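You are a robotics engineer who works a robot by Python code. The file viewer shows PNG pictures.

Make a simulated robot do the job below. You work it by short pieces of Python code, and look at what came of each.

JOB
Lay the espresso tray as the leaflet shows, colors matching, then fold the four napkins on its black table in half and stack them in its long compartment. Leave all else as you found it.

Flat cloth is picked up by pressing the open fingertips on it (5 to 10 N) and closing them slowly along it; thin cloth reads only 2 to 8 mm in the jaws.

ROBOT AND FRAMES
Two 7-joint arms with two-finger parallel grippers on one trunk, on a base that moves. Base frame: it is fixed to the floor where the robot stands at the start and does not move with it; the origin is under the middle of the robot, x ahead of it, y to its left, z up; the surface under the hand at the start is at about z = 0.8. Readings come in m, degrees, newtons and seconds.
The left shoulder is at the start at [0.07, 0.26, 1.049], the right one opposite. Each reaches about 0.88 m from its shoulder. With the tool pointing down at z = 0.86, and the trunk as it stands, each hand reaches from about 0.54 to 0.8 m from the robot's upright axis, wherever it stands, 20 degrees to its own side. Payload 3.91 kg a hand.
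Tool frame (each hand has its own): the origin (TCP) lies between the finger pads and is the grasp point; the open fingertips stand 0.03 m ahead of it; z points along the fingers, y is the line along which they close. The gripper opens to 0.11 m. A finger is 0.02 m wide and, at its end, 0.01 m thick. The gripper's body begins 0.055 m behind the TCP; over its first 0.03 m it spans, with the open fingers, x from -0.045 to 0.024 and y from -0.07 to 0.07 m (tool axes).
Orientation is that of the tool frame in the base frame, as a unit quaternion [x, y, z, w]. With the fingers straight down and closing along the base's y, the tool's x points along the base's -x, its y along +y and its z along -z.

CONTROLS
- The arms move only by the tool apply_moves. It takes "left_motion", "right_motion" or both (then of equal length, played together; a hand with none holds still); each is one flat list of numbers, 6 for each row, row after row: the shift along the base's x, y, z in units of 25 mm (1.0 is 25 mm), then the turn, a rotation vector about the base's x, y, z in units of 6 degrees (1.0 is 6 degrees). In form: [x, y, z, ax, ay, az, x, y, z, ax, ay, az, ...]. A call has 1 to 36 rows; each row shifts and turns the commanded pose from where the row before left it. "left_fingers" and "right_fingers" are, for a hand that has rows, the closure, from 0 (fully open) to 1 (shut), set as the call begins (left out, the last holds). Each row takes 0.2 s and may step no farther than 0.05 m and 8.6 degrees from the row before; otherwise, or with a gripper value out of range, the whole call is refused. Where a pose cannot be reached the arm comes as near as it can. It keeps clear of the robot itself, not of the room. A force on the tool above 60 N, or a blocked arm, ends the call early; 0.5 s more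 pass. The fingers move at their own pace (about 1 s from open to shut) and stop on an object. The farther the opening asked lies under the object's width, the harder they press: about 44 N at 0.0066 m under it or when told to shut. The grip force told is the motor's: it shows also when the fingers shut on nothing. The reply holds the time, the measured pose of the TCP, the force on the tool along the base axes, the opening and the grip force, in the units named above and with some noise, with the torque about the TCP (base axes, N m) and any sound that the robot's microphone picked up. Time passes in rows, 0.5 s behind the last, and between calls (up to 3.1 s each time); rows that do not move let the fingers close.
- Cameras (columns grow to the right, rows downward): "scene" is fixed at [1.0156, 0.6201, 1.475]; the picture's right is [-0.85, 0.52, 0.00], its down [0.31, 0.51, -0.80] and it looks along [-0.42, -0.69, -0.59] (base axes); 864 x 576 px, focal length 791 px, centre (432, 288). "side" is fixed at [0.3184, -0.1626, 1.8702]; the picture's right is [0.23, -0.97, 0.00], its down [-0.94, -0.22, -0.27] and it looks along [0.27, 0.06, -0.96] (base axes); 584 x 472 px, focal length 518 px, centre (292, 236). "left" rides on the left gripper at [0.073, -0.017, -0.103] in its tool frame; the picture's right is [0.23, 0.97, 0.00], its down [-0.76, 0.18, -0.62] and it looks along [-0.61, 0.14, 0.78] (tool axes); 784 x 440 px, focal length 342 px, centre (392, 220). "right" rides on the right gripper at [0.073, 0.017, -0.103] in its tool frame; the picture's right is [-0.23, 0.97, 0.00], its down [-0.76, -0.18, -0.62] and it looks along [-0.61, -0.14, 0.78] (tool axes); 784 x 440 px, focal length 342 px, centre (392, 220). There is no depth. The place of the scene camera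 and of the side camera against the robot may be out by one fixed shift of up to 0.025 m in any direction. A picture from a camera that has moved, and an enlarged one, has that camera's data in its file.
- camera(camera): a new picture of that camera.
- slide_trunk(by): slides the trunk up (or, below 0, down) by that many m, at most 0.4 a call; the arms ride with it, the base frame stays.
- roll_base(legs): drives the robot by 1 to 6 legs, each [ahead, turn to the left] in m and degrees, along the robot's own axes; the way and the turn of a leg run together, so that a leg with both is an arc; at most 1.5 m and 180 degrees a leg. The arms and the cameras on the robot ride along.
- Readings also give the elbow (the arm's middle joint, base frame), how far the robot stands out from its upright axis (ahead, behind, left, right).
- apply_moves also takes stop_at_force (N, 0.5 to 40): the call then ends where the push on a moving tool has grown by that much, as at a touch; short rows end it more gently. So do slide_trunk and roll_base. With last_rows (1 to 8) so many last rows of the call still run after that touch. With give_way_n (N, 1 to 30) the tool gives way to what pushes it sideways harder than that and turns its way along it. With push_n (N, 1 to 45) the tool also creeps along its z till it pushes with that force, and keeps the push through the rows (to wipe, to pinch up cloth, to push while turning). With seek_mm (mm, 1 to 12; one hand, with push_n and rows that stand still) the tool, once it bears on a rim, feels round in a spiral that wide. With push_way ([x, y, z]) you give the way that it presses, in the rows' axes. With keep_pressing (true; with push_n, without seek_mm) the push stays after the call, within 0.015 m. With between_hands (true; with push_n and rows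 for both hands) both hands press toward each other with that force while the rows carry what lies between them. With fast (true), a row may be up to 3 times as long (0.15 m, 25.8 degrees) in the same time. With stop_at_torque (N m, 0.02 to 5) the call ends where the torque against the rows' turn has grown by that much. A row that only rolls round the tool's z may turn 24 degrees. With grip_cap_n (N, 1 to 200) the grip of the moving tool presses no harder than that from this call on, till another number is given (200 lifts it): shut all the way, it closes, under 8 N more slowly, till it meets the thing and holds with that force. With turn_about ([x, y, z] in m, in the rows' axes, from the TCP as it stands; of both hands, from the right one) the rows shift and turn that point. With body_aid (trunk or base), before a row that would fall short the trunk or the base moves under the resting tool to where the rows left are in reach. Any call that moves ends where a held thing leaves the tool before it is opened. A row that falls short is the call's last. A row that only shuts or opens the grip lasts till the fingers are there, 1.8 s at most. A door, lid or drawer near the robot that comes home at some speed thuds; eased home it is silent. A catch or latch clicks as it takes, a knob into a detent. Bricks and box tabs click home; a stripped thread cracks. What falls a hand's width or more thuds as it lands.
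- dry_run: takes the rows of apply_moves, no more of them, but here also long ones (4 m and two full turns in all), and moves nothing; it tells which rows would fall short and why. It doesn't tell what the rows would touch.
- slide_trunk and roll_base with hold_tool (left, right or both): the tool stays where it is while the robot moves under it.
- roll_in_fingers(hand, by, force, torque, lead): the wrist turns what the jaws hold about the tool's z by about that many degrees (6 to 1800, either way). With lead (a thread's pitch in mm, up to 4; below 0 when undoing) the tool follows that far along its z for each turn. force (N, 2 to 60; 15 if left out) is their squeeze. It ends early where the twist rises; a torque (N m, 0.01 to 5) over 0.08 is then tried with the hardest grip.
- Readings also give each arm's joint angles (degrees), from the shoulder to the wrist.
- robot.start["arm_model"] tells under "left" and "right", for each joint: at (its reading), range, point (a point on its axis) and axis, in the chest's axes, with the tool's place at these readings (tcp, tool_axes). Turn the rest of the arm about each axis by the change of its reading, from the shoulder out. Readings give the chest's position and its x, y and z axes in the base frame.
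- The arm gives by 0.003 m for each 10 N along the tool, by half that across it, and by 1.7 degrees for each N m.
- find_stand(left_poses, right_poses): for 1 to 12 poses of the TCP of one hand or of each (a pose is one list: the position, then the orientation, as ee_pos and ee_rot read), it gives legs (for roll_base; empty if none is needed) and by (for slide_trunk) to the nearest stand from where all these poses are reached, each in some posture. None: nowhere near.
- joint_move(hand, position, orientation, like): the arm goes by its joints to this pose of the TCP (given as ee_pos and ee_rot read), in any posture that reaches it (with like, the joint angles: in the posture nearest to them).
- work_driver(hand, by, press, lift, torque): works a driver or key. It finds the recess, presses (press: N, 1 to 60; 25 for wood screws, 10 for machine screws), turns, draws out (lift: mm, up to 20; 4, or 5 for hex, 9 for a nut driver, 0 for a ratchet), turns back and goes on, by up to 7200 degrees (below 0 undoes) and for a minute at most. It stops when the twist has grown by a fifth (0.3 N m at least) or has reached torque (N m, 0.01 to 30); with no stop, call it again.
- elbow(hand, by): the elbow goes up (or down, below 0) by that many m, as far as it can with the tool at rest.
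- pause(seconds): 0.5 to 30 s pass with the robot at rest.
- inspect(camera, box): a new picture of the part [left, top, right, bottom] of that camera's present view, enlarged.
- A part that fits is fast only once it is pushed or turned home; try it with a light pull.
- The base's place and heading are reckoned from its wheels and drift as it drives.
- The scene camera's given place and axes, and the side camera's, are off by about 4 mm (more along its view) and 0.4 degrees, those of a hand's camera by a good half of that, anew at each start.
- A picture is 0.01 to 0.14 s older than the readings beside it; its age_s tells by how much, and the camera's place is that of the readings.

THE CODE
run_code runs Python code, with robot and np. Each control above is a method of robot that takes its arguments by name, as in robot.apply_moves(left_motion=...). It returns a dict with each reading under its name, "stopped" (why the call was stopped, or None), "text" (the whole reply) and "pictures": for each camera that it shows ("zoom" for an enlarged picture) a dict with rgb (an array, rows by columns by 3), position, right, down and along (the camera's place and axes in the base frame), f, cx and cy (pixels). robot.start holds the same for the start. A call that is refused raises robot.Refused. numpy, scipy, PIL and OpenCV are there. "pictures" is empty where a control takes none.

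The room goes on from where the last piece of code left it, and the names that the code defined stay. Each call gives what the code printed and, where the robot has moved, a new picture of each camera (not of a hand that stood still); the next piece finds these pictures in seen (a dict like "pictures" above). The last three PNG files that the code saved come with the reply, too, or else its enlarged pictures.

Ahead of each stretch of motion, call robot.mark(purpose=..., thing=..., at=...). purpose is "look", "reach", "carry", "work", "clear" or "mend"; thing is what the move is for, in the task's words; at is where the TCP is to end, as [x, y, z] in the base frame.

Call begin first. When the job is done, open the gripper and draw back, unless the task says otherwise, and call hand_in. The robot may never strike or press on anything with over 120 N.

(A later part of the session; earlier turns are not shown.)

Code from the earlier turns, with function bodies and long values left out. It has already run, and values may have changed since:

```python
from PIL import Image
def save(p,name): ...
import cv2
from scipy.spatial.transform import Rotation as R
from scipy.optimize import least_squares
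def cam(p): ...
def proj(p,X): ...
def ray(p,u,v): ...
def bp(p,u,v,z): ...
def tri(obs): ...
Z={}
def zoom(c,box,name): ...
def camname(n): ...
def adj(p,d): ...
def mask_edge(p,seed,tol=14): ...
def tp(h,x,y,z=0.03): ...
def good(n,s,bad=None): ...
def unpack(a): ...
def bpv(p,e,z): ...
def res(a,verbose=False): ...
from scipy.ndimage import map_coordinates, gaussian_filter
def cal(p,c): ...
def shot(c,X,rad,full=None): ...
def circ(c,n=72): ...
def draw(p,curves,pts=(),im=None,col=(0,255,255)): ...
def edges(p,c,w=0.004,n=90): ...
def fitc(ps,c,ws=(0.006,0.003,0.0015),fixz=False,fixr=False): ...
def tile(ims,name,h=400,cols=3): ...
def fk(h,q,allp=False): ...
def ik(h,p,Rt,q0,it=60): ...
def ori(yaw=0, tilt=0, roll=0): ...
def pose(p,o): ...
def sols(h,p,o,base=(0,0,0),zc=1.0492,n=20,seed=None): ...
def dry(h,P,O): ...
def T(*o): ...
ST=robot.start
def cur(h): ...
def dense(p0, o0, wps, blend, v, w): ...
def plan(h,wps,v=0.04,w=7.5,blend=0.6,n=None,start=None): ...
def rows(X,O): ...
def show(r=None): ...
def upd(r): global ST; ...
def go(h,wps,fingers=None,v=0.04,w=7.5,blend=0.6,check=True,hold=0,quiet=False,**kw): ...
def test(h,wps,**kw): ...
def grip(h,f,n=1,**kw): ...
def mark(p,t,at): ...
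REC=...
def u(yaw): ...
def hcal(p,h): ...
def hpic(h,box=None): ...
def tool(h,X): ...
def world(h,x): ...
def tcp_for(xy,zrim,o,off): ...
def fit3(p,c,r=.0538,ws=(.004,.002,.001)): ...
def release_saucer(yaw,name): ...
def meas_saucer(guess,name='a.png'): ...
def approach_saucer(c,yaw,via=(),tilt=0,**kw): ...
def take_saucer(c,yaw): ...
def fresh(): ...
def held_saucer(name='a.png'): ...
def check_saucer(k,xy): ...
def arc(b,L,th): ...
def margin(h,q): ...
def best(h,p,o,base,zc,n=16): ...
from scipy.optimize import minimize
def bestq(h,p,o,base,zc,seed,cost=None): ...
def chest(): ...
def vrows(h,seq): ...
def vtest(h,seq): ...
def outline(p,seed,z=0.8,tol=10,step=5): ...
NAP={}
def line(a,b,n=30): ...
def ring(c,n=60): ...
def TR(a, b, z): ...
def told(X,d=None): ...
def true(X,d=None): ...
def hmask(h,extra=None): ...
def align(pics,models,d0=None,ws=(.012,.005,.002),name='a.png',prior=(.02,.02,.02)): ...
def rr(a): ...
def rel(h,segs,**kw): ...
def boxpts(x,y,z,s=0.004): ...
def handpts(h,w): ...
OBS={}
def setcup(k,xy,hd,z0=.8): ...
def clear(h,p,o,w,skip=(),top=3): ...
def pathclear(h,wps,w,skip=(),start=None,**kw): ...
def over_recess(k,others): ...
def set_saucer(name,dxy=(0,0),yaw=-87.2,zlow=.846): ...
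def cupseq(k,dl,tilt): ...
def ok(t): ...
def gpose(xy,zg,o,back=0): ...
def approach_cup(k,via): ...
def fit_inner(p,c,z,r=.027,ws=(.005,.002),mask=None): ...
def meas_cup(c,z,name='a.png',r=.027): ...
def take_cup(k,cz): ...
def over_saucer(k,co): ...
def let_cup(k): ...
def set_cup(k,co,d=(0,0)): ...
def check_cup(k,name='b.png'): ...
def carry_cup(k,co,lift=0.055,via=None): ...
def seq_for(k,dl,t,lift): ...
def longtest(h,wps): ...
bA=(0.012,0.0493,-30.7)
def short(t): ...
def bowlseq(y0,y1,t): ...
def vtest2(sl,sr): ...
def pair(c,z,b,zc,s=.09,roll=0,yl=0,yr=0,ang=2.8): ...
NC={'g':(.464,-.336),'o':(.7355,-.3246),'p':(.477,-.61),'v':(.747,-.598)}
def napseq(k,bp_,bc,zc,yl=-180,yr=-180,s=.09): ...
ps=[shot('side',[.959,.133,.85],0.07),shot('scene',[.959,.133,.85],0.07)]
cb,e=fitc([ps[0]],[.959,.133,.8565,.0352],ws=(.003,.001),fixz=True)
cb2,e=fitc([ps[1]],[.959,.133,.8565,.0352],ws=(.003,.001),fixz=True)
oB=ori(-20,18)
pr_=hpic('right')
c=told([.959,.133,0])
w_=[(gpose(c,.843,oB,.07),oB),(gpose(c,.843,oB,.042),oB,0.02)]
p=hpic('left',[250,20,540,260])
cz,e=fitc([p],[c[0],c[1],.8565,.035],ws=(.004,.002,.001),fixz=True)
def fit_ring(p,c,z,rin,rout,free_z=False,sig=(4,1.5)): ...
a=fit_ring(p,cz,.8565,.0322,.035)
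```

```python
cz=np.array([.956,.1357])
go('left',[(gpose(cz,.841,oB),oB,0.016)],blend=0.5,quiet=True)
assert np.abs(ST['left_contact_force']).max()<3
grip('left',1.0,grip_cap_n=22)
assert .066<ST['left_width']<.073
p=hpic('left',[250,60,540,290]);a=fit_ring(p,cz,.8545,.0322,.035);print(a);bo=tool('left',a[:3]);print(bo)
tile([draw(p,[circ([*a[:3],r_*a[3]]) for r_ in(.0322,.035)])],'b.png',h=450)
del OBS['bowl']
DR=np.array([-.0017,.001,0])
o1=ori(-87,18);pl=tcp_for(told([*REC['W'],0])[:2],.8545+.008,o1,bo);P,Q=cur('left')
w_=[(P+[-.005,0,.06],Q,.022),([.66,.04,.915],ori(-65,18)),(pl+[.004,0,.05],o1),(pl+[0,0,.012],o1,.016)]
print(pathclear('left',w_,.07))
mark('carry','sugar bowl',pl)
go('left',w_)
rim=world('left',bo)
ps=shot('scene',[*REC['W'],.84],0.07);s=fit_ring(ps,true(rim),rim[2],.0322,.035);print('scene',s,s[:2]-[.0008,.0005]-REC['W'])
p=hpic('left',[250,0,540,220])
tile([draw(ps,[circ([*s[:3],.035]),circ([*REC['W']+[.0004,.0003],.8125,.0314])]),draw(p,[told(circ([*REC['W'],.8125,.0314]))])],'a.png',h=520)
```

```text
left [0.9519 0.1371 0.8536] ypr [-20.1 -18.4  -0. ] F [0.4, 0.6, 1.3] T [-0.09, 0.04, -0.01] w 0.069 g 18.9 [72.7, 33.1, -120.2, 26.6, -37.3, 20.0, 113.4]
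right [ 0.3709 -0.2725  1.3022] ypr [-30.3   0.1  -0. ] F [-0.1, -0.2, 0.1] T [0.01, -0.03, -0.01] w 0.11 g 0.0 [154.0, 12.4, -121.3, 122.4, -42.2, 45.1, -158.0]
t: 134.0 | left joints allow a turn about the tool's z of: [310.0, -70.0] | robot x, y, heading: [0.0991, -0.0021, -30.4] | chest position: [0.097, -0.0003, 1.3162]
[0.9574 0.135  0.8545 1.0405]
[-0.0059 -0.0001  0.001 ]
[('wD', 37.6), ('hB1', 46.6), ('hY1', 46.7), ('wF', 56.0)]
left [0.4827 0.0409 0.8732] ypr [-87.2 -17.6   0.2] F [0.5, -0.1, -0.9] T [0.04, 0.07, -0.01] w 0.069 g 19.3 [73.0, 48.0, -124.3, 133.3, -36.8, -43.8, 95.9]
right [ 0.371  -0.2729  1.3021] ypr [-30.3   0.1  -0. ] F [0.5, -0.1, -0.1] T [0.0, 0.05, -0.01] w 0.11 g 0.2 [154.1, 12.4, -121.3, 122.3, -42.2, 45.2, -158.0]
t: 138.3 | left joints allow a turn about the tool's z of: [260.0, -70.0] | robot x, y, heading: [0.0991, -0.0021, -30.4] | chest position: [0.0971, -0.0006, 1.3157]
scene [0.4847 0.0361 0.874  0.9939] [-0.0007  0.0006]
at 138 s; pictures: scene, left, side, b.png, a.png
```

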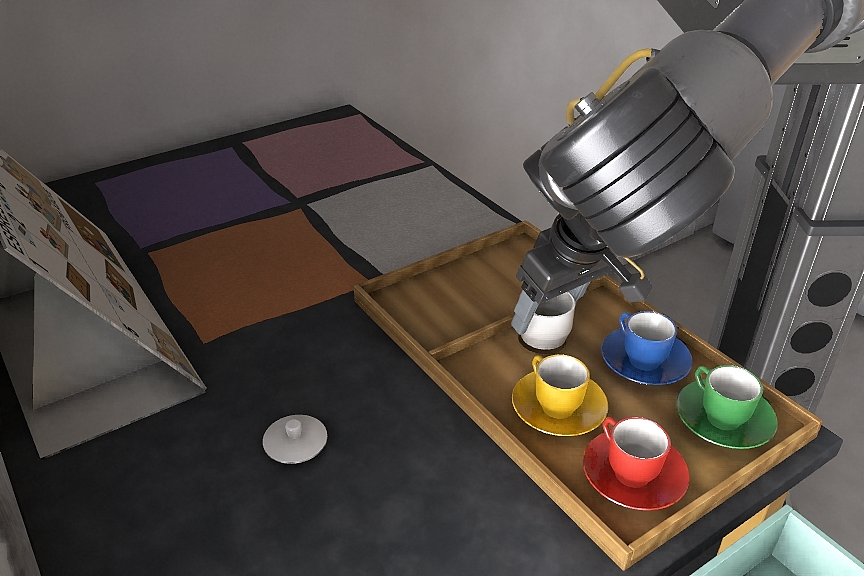

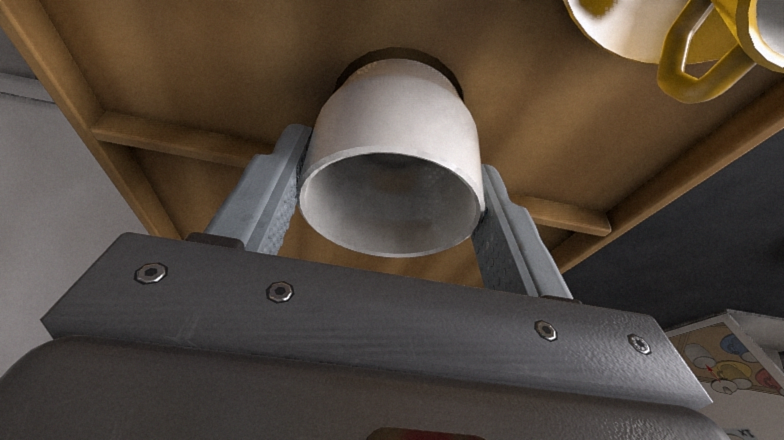

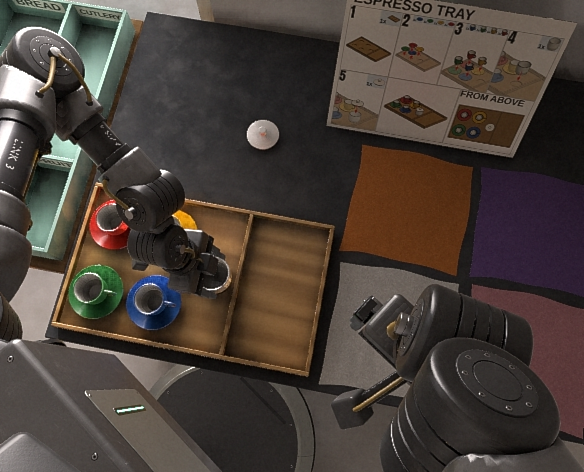

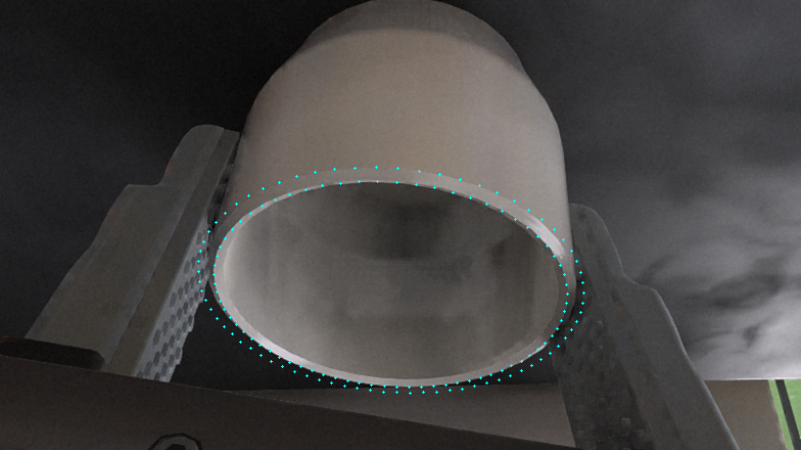

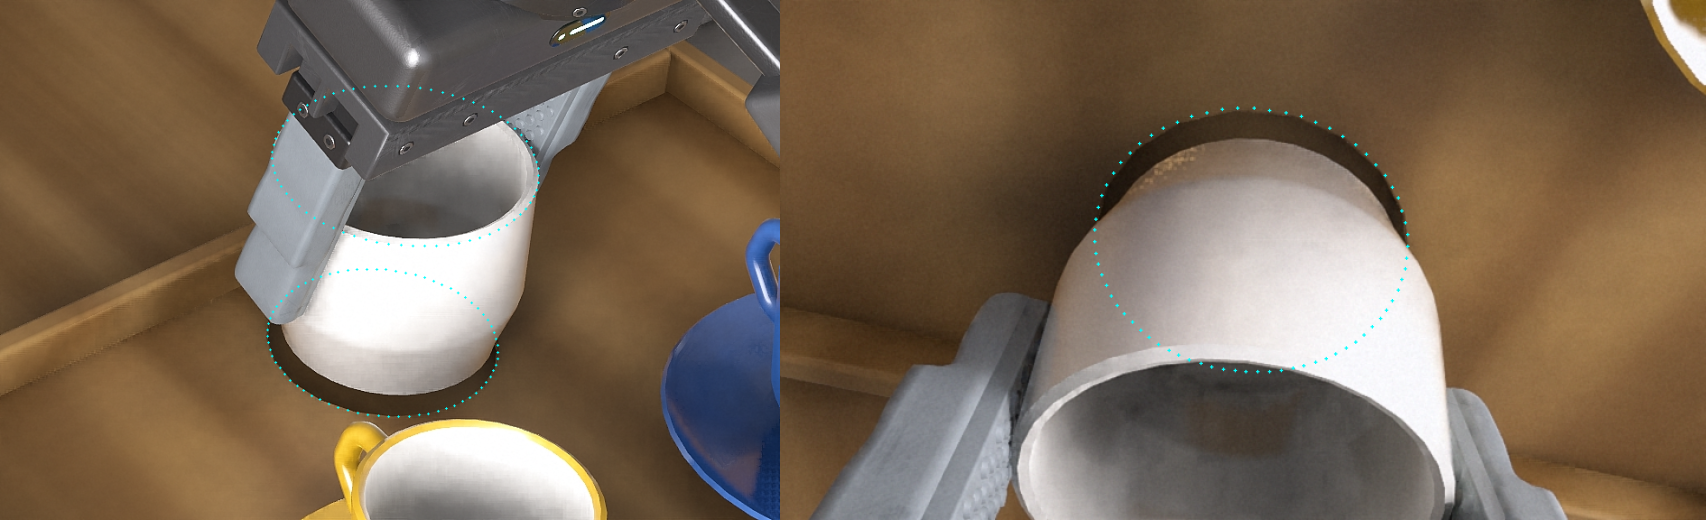

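```python
P,Q=cur('left');zr=world('left',bo)[2]
go('left',[(P+[.0004,-.0004,.8665-zr],o1,0.004),(P+[.0004,-.0004,.858-zr],o1,0.003)],blend=0,stop_at_force=3)
zr=world('left',bo)[2];print('rim z',zr)
assert ST['stopped'] and zr<.8655
P,Q=cur('left');mark('clear','sugar bowl',P+[0,0,.05])
grip('left',0.145)
OBS['bowl']=('c',*REC['W'],.0355,.864)
c=told([.8285,.025,0]);oL=ori(-87,0)
w_=[(P+[0,0.005,.06],Q,.03),(c+[-.03,0,.90],oL),(c+[0,0,.876],oL,.02)]
print(pathclear('left',w_,.094))
mark('reach','lid',c+[0,0,.849])
go('left',w_,v=0.045)
p=hpic('left',[280,20,500,220])
cl,e=fitc([p],[c[0],c[1],.8075,.0367],ws=(.004,.002,.001),fixz=True);print(cl,e)
ps=shot('scene',[*REC['W'],.84],0.07);pd=shot('side',[*REC['W'],.84],0.07)
s1=fit_ring(ps,REC['W'],.8625,.0322,.035);s2=fit_ring(pd,REC['W'],.8625,.0322,.035);print(s1,s2,REC['W'])
tile([draw(p,[circ(cl)]),draw(ps,[circ([*s1[:3],.035])]),draw(pd,[circ([*s2[:3],.035])])],'a.png',h=420)
```

```text
STOPPED stopped in row 5 (left hand): the force on the tool changed by as much as was asked; the commanded pose now lies on the row's line, as far along as the tool got
left [0.4835 0.0416 0.8638] ypr [-87.1 -18.3   0.3] F [0.6, -0.3, -0.9] T [0.05, 0.08, -0.03] w 0.069 g 19.0 [70.6, 49.0, -123.5, 131.9, -34.2, -44.1, 91.8]
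right [ 0.3715 -0.2724  1.302 ] ypr [-30.3   0.1  -0. ] F [0.1, -0.4, 0.0] T [0.03, 0.0, -0.01] w 0.11 g 0.0 [154.1, 12.4, -121.3, 122.3, -42.2, 45.2, -158.0]
t: 139.7 | left joints allow a turn about the tool's z of: [260.0, -80.0] | robot x, y, heading: [0.0991, -0.0021, -30.4] | chest position: [0.0976, -0.0002, 1.3156] | stopped in row 5 (left hand): the force on the tool changed by as much as was asked; the commanded pose now lies on the row's line, as far along as the tool got
rim z 0.8646959018489122
left [0.4829 0.0407 0.8639] ypr [-87.1 -18.3   0.3] F [0.2, -0.5, 0.3] T [0.07, 0.03, -0.01] w 0.094 g 0.0 [70.6, 48.8, -123.5, 131.8, -34.2, -44.1, 92.0]
right [ 0.3709 -0.2725  1.3022] ypr [-30.3   0.1  -0. ] F [0.0, -0.2, -0.1] T [0.02, -0.01, -0.01] w 0.11 g 0.0 [154.1, 12.4, -121.3, 122.3, -42.2, 45.2, -158.0]
t: 140.5 | left joints allow a turn about the tool's z of: [260.0, -80.0] | robot x, y, heading: [0.0991, -0.0021, -30.4] | chest position: [0.097, -0.0002, 1.3157]
[('bowl', 9.9), ('wD', 31.5), ('knob', 33.4), ('lid', 33.5)]
left [0.8268 0.0267 0.8757] ypr [-87.1  -0.1  -0.4] F [0.0, 0.5, -0.1] T [-0.07, 0.0, 0.0] w 0.094 g 0.0 [84.5, 28.4, -127.5, 55.1, -53.1, 17.7, 67.3]
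right [ 0.3709 -0.2724  1.3023] ypr [-30.3   0.1  -0. ] F [0.2, -0.1, -0.4] T [0.01, 0.01, 0.0] w 0.11 g 0.0 [154.1, 12.4, -121.3, 122.3, -42.2, 45.2, -158.0]
t: 143.6 | left joints allow a turn about the tool's z of: [250.0, -130.0] | robot x, y, heading: [0.0991, -0.0021, -30.4] | chest position: [0.097, -0.0001, 1.3157]
[0.8258 0.0268 0.8075 0.0362] 5.847952190140074e-05
[0.4837 0.0344 0.8625 0.9982] [0.4855 0.0368 0.8625 1.0014] [0.4846 0.035 ]
at 144 s; pictures: scene, left, side, a.png
```

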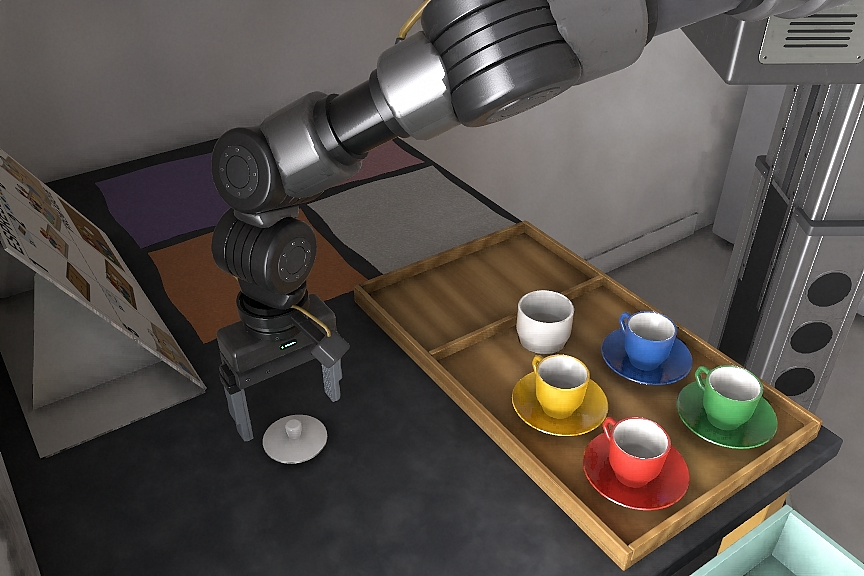

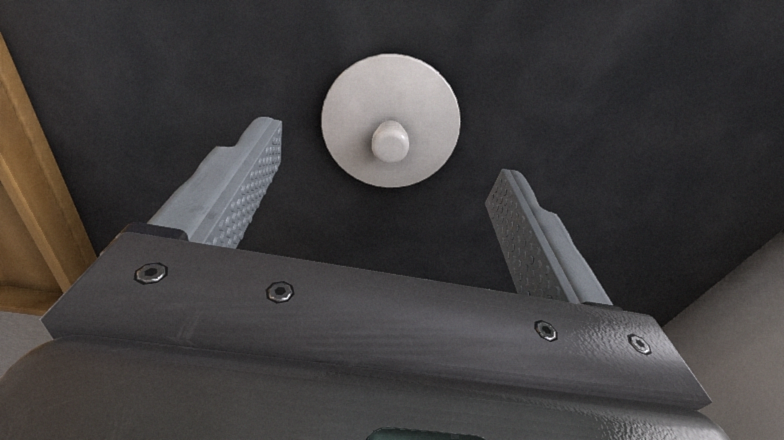

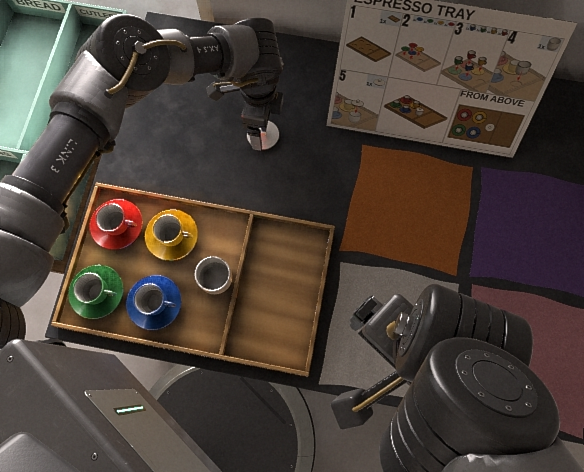

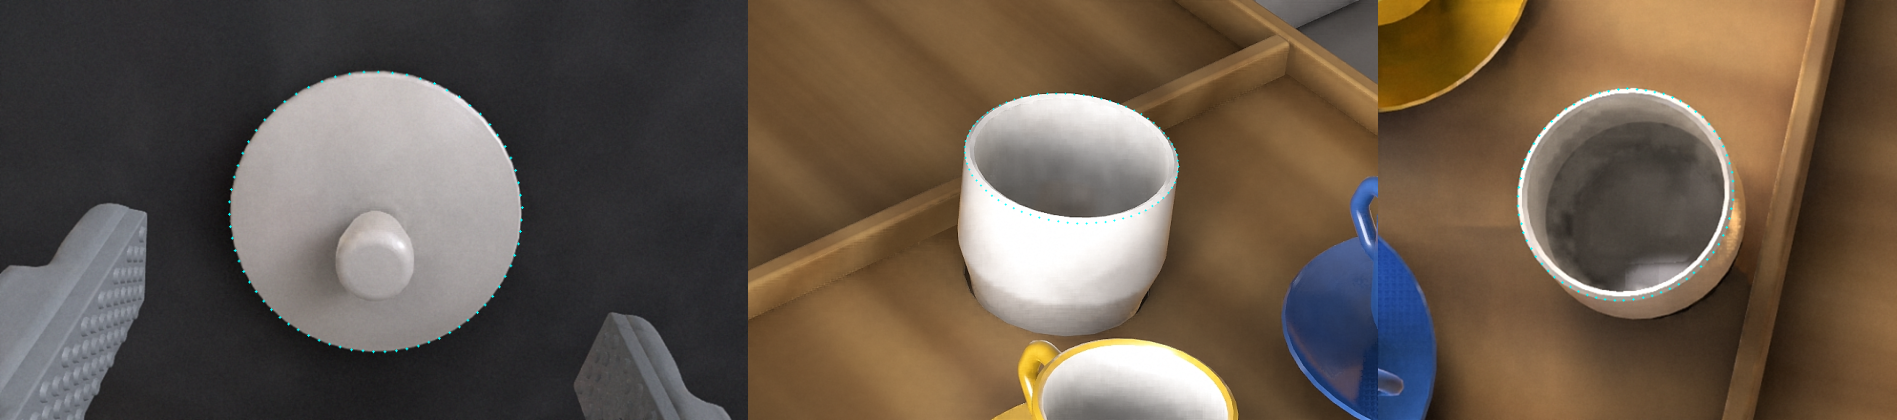

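```python
go('left',[([.8259,.0268,.8495],oL,0.008)],fingers=0.68,blend=0.5,quiet=True)
assert np.abs(ST['left_contact_force']).max()<3
grip('left',1.0,grip_cap_n=18)
p=hpic('left',[270,20,520,240])
cl,e=fitc([p],[.8258,.0268,.8075,.0362],ws=(.003,.001),fixz=True);lo=tool('left',cl[:3]);print(cl,e,lo)
tile([draw(p,[circ(cl)])],'b.png',h=450)
assert .011<ST['left_width']<.021
del OBS['lid'],OBS['knob']
BW=np.array([.4846,.0358])
pl=tcp_for(told([*BW,0])[:2],.8075+.058,oL,lo);P,Q=cur('left')
w_=[(P+[-.005,0,.04],Q,.02),(pl+[.06,0,.028],oL),(pl+[0,0,.026],oL,.025),(pl+[0,0,.016],oL,.012)]
print(pathclear('left',w_,.02));print(short(longtest('left',[(np.array(w[0]),w[1]) for w in w_]+[(pl,oL),(pl+[0,0,.04],oL)])))
```

```text
left [0.8264 0.0267 0.8498] ypr [-86.8   0.2   0.3] F [-0.4, 0.4, 0.2] T [-0.05, 0.03, 0.0] w 0.0165 g 16.7 [81.1, 27.0, -127.2, 51.4, -51.3, 17.1, 66.9]
right [ 0.371  -0.2725  1.3022] ypr [-30.3   0.1  -0. ] F [-0.2, 0.0, -0.4] T [0.0, -0.06, 0.0] w 0.11 g 0.1 [154.1, 12.4, -121.3, 122.3, -42.2, 45.2, -158.0]
t: 147.7 | left joints allow a turn about the tool's z of: [250.0, -140.0] | robot x, y, heading: [0.0991, -0.0021, -30.4] | chest position: [0.0971, -0.0002, 1.3157]
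[0.8268 0.0268 0.8075 0.0362] 8.719767262591743e-05 [-0.0001  0.0001  0.0423]
[('bowl', 29.8), ('wF', 59.9), ('wD', 63.5), ('hY1', 63.6)]
ok
at 148 s; pictures: scene, left, side, b.png
```

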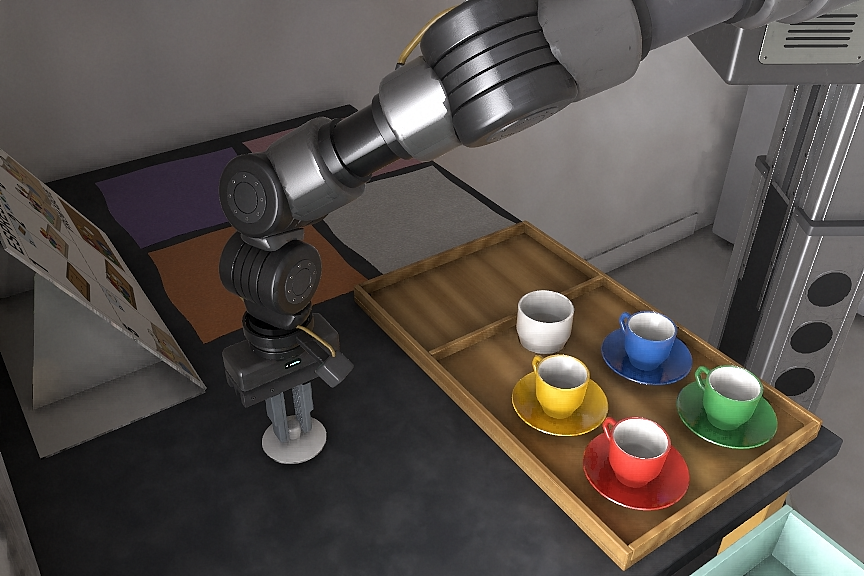

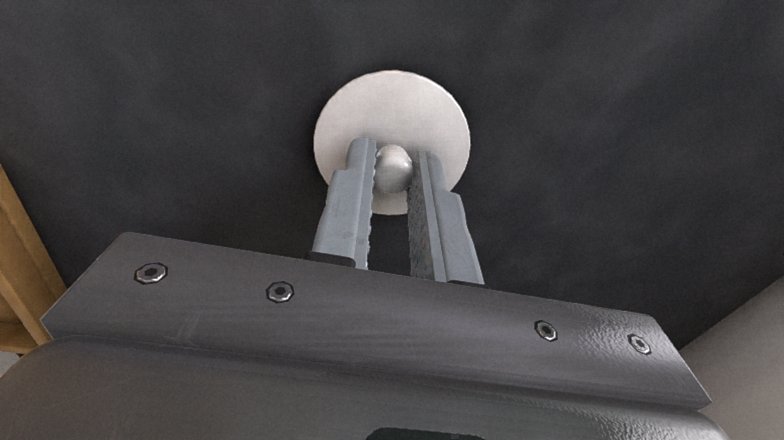

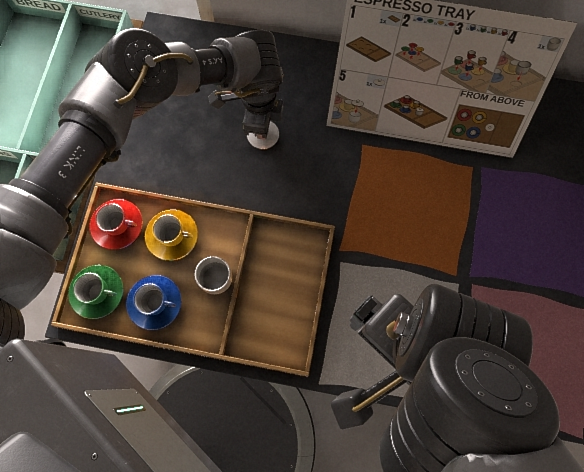

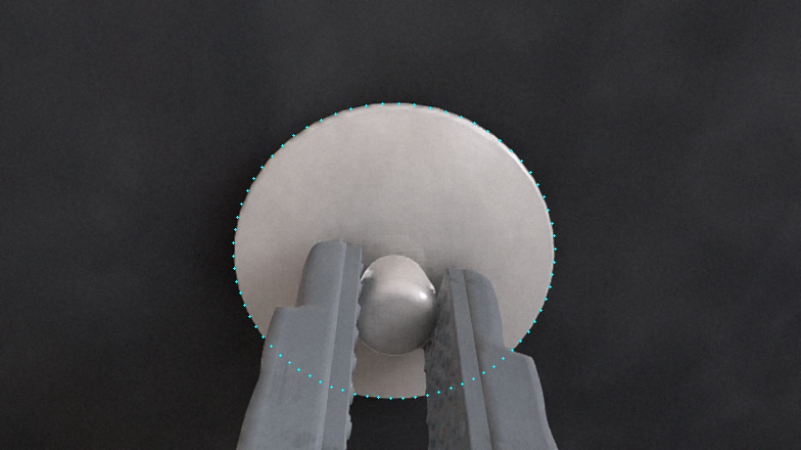

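```python
mark('carry','lid',pl)
go('left',w_)
lc=world('left',lo)
p=hpic('left',[270,0,520,240])
cl,e=fitc([p],[*lc,.0362],ws=(.002,.001),fixz=True);print('lid told',cl,e,tool('left',cl[:3]))
ps=shot('scene',[*BW,.87],0.065);s,e=fitc([ps],[*true(lc),.0362],ws=(.002,.001),fixz=True,fixr=True);print('scene',s,e,s[:2]-[.0008,.0005]-BW)
tile([draw(p,[circ(cl),told(circ([*BW,.864,.035]))]),draw(ps,[circ(s),circ([*(BW+[.0008,.0005]),.864,.035])])],'a.png',h=560)
```

```text
left [0.4825 0.0366 0.924 ] ypr [-87.2  -0.1  -0.1] F [0.3, 0.1, -0.5] T [-0.01, 0.04, -0.01] w 0.0165 g 16.0 [85.8, 30.0, -121.8, 137.4, -68.1, -27.0, 136.3]
right [ 0.3711 -0.2724  1.3022] ypr [-30.3   0.1  -0. ] F [0.1, -0.2, -0.1] T [0.0, 0.0, -0.01] w 0.11 g 0.1 [154.2, 12.4, -121.4, 122.3, -42.1, 45.3, -158.1]
t: 150.9 | left joints allow a turn about the tool's z of: [310.0, -30.0] | robot x, y, heading: [0.0991, -0.0021, -30.4] | chest position: [0.0971, -0.0002, 1.3152]
lid told [0.4825 0.0366 0.8817 0.0362] 0.00015097056900654007 [0.     0.0001 0.0423]
scene [0.4848 0.0364 0.8817 0.0362] 0.000263285160366028 [-0.0006  0.0001]
at 151 s; pictures: scene, left, side, a.png
```

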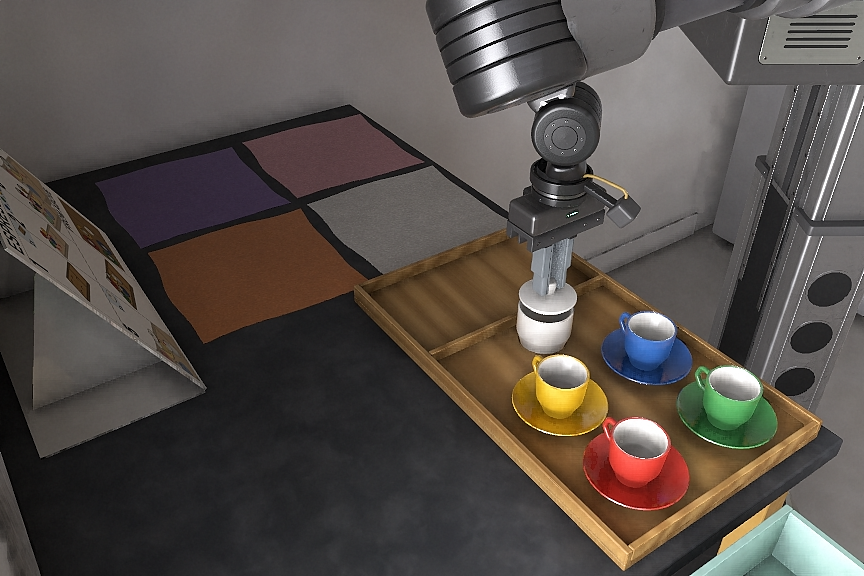

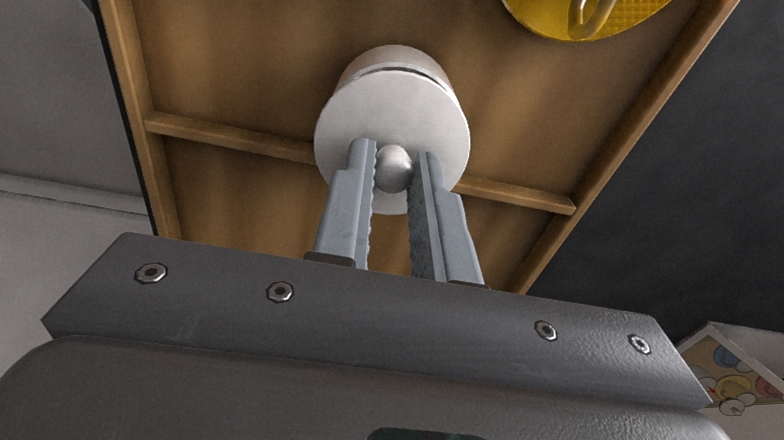

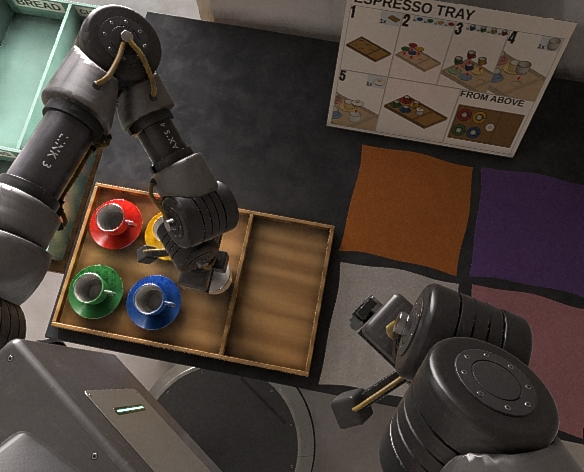

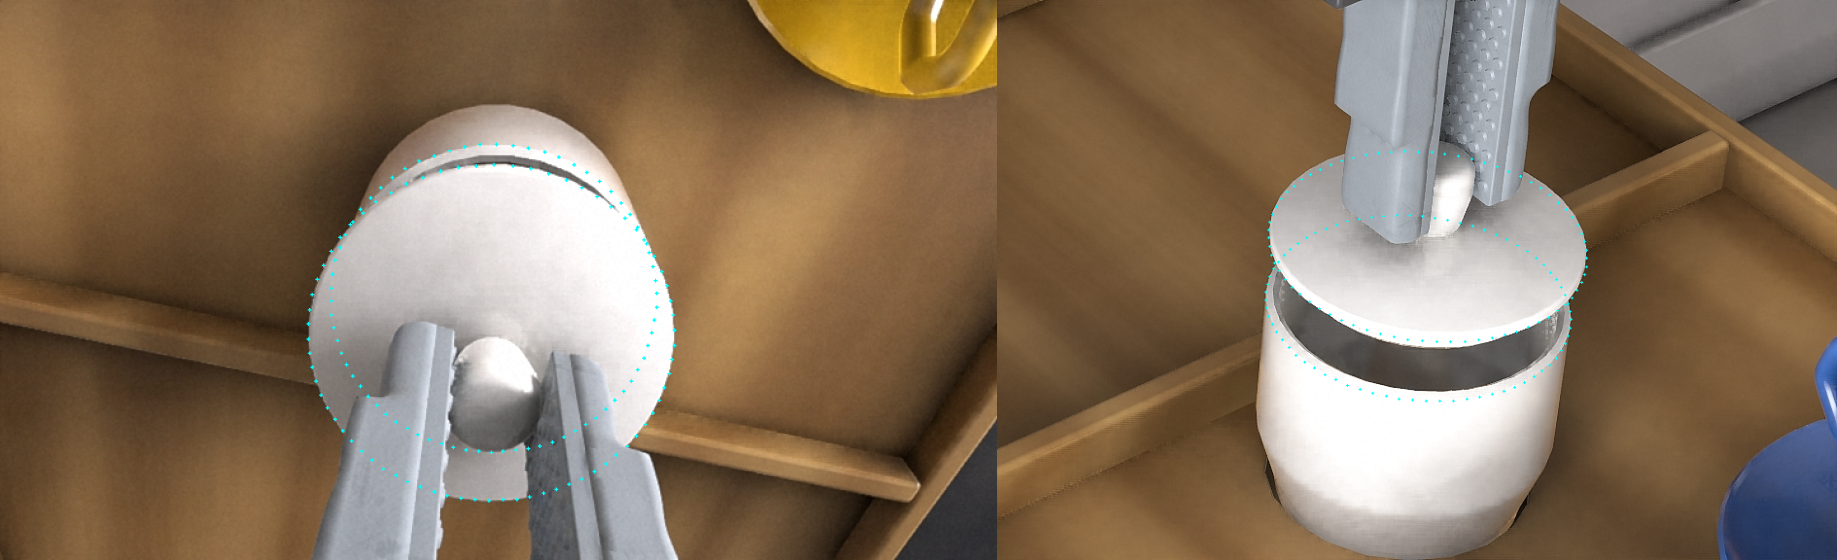

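```python
P,Q=cur('left')
go('left',[([P[0]+.0005,P[1],.915],oL,0.004),([P[0]+.0005,P[1],.903],oL,0.003)],blend=0,stop_at_force=3)
ps=shot('scene',[*BW,.86],0.06);tile([ps['rgb']],'a.png',h=560)
```

```text
STOPPED stopped in row 7 (left hand): the force on the tool changed by as much as was asked; the commanded pose now lies on the row's line, as far along as the tool got
left [0.4831 0.036  0.9078] ypr [-86.7   0.2   0.1] F [-0.1, 0.0, 0.2] T [0.0, 0.01, -0.01] w 0.0165 g 16.6 [83.4, 29.7, -122.2, 134.9, -67.7, -28.5, 134.9]
right [ 0.3711 -0.2725  1.302 ] ypr [-30.3   0.1  -0. ] F [0.0, -0.3, -0.2] T [0.01, -0.01, 0.0] w 0.11 g 0.1 [154.2, 12.4, -121.4, 122.3, -42.1, 45.3, -158.1]
t: 152.8 | left joints allow a turn about the tool's z of: [300.0, -30.0] | robot x, y, heading: [0.0991, -0.0021, -30.4] | chest position: [0.0972, -0.0003, 1.3151] | stopped in row 7 (left hand): the force on the tool changed by as much as was asked; the commanded pose now lies on the row's line, as far along as the tool got
at 153 s; pictures: scene, left, side, a.png
```

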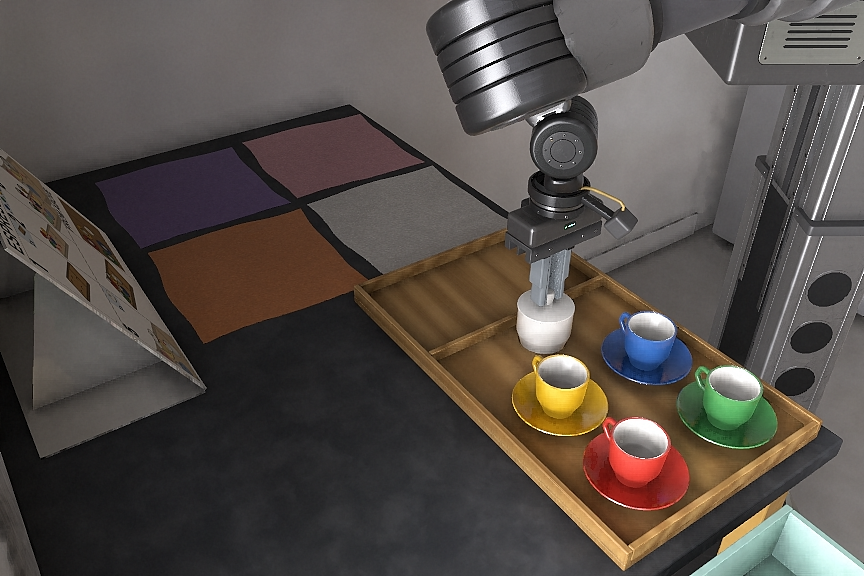

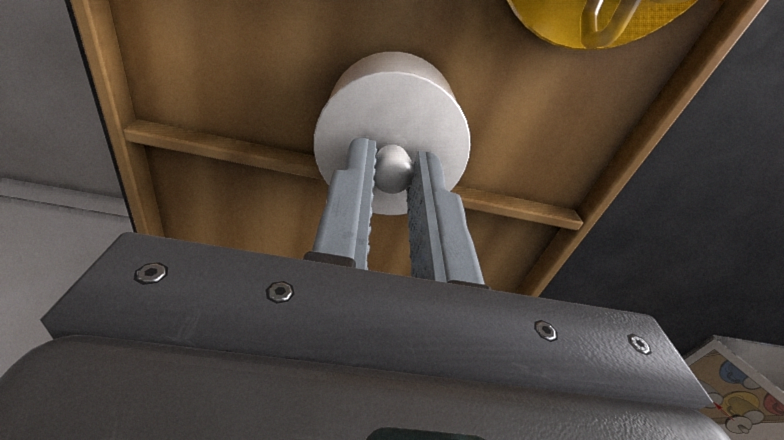

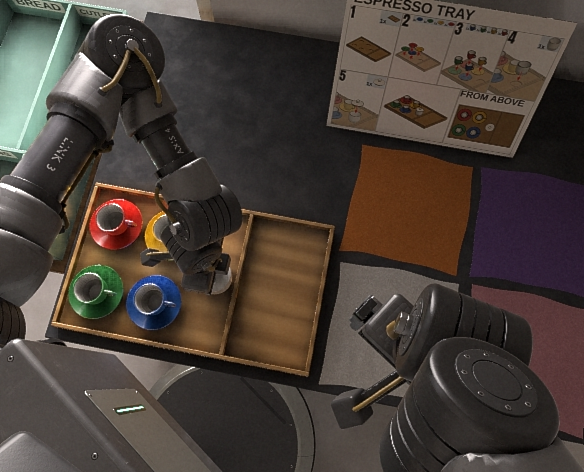

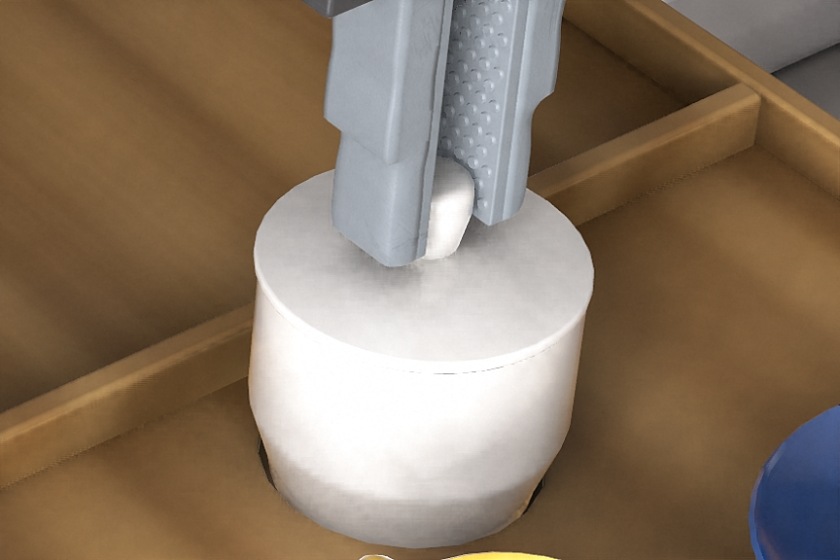

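```python
P,Q=cur('left');mark('clear','lid',P+[.03,-.03,.06])
grip('left',0.6)
OBS['bowl']=('c',*BW,.037,.875);OBS['knob']=('c',*BW,.009,.891)
go('left',[(P+[0,0,.035],oL,.025),(P+[.05,-.05,.06],ori(-100))])
import matplotlib;matplotlib.use('Agg');import matplotlib.pyplot as plt
fig,ax=plt.subplots(figsize=(11,11))
for k,(X,N) in NAP.items():ax.plot(-X[:,1],X[:,0],'.',ms=3)
ax.set_aspect('equal');ax.grid();ax.set_xticks(np.arange(.15,.8,.025));ax.set_yticks(np.arange(.3,.9,.025));plt.xticks(rotation=90);plt.savefig('a.png',dpi=100,bbox_inches='tight')
```

```text
left [0.4823 0.0365 0.9077] ypr [-86.7   0.2   0.1] F [0.0, 0.1, -0.2] T [-0.02, 0.0, 0.0] w 0.0435 g 0.1 [83.3, 29.7, -122.2, 135.0, -67.8, -28.6, 135.0]
right [ 0.3709 -0.2725  1.3022] ypr [-30.3   0.1  -0. ] F [0.1, -0.1, -0.2] T [-0.01, 0.0, 0.0] w 0.11 g 0.1 [154.2, 12.4, -121.4, 122.3, -42.1, 45.3, -158.1]
t: 153.6 | left joints allow a turn about the tool's z of: [300.0, -30.0] | robot x, y, heading: [0.0991, -0.0021, -30.4] | chest position: [0.097, -0.0003, 1.3152]
left [ 0.5329 -0.0141  0.9682] ypr [-99.8  -0.1  -0.2] F [0.3, 0.2, -0.1] T [-0.03, 0.04, -0.01] w 0.0435 g 0.0 [93.1, 29.9, -115.4, 129.1, -69.2, -12.5, 116.7]
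right [ 0.3708 -0.2723  1.3023] ypr [-30.3   0.1  -0. ] F [0.2, 0.3, 0.0] T [-0.06, 0.02, 0.0] w 0.11 g 0.2 [154.2, 12.4, -121.4, 122.3, -42.1, 45.3, -158.1]
t: 155.1 | left joints allow a turn about the tool's z of: [290.0, -50.0] | robot x, y, heading: [0.0991, -0.0021, -30.4] | chest position: [0.0969, -0.0001, 1.3152]
Traceback (most recent call last):
  File "code74", line 6, in <module>
    import matplotlib;matplotlib.use('Agg');import matplotlib.pyplot as plt
    ^^^^^^^^^^^^^^^^^
ModuleNotFoundError: No module named 'matplotlib'
at 155 s; pictures: scene, left, side
```

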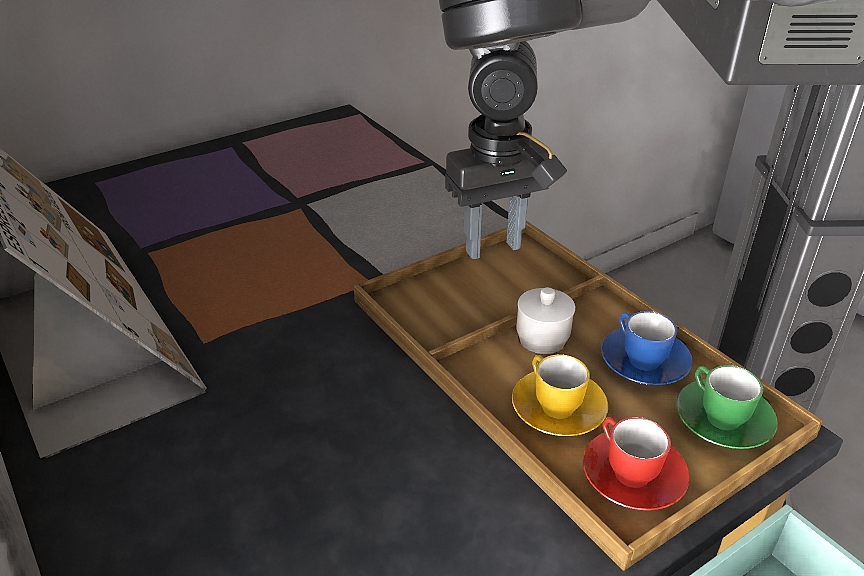

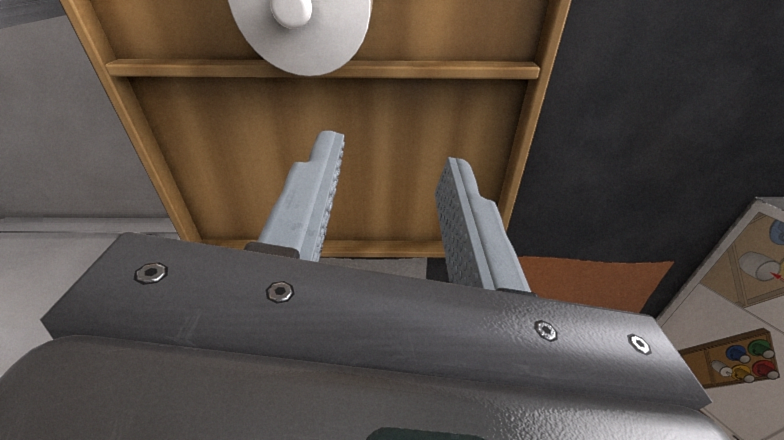

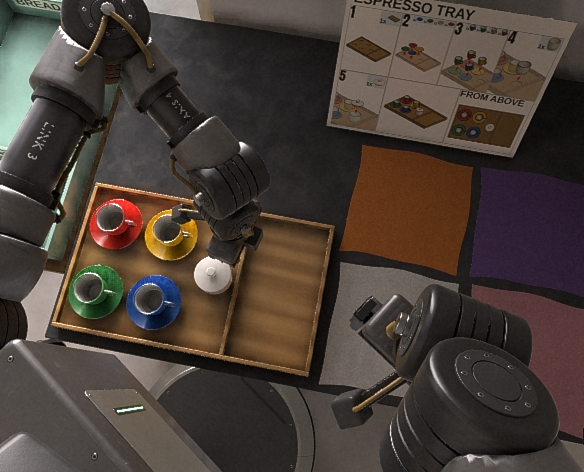

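```python
def ortho(p,x0,x1,y0,y1,z=.8,res=.0006,frame=None):
    xs=np.arange(x1,x0,-res);ys=np.arange(y1,y0,-res)
    XX,YY=np.meshgrid(xs,ys,indexing='ij');X=np.stack([XX.ravel(),YY.ravel(),np.full(XX.size,z)],1)
    if frame:X=frame(X)
    uv=proj(p,X)-.5;bad=((X-p['position'])@p['along'])<0.01;uv[bad]=-10
    im=cv2.remap(np.asarray(p['rgb']).astype(np.uint8),uv[:,0].reshape(XX.shape).astype(np.float32),uv[:,1].reshape(XX.shape).astype(np.float32),cv2.INTER_CUBIC)
    return im
def grid(im,x1,y1,res,step=.05):
    im=im.copy();H,W=im.shape[:2]
    for x in np.arange(np.floor(x1/step)*step,x1-H*res,-step):
        r_=int((x1-x)/res);cv2.line(im,(0,r_),(W,r_),(90,160,160),1);cv2.putText(im,'%.2f'%x,(2,r_-2),0,.4,(0,255,255))
    for y in np.arange(np.floor(y1/step)*step,y1-W*res,-step):
        c_=int((y1-y)/res);cv2.line(im,(c_,0),(c_,H),(90,160,160),1);cv2.putText(im,'%.2f'%y,(c_+2,12),0,.4,(0,255,255))
    return im
a=ortho(cal(Z['sc6'],'scene'),.3,.92,-.78,-.16,res=.0007);b=ortho(cal(Z['sd2'],'side'),.3,.92,-.78,-.16,res=.0007)
Image.fromarray(np.hstack([grid(cv2.convertScaleAbs(a,alpha=1.5),.92,-.16,.0007),grid(cv2.convertScaleAbs(b,alpha=1.5),.92,-.16,.0007)])).save('a.png')
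def napfit(X):
    c=X[:,:2].mean(0)
    def rr(a):
        Y=R.from_euler('z',-a[2]).apply(np.c_[X[:,:2]-a[:2],0*X[:,0]]);e=np.abs(Y[:,:2])-a[3:5];return e.max(1)
    f=least_squares(rr,[*c,0,.125,.125],loss='soft_l1',f_scale=.003);return f.x
NF={}
for k in 'gopv':NF[k]=napfit(NAP[k][0]);print(k,NF[k][:2],np.degrees(NF[k][2]),NF[k][3:])
```

```text
g [ 0.467  -0.3394] 1.5977274291182084 [0.1243 0.1242]
o [ 0.7396 -0.3266] -0.3707491498363623 [0.1246 0.1245]
p [ 0.4807 -0.611 ] -0.3695383745825691 [0.1243 0.1243]
v [ 0.7525 -0.5982] 1.6120251033506132 [0.1251 0.1258]
at 155 s; pictures: a.png
```

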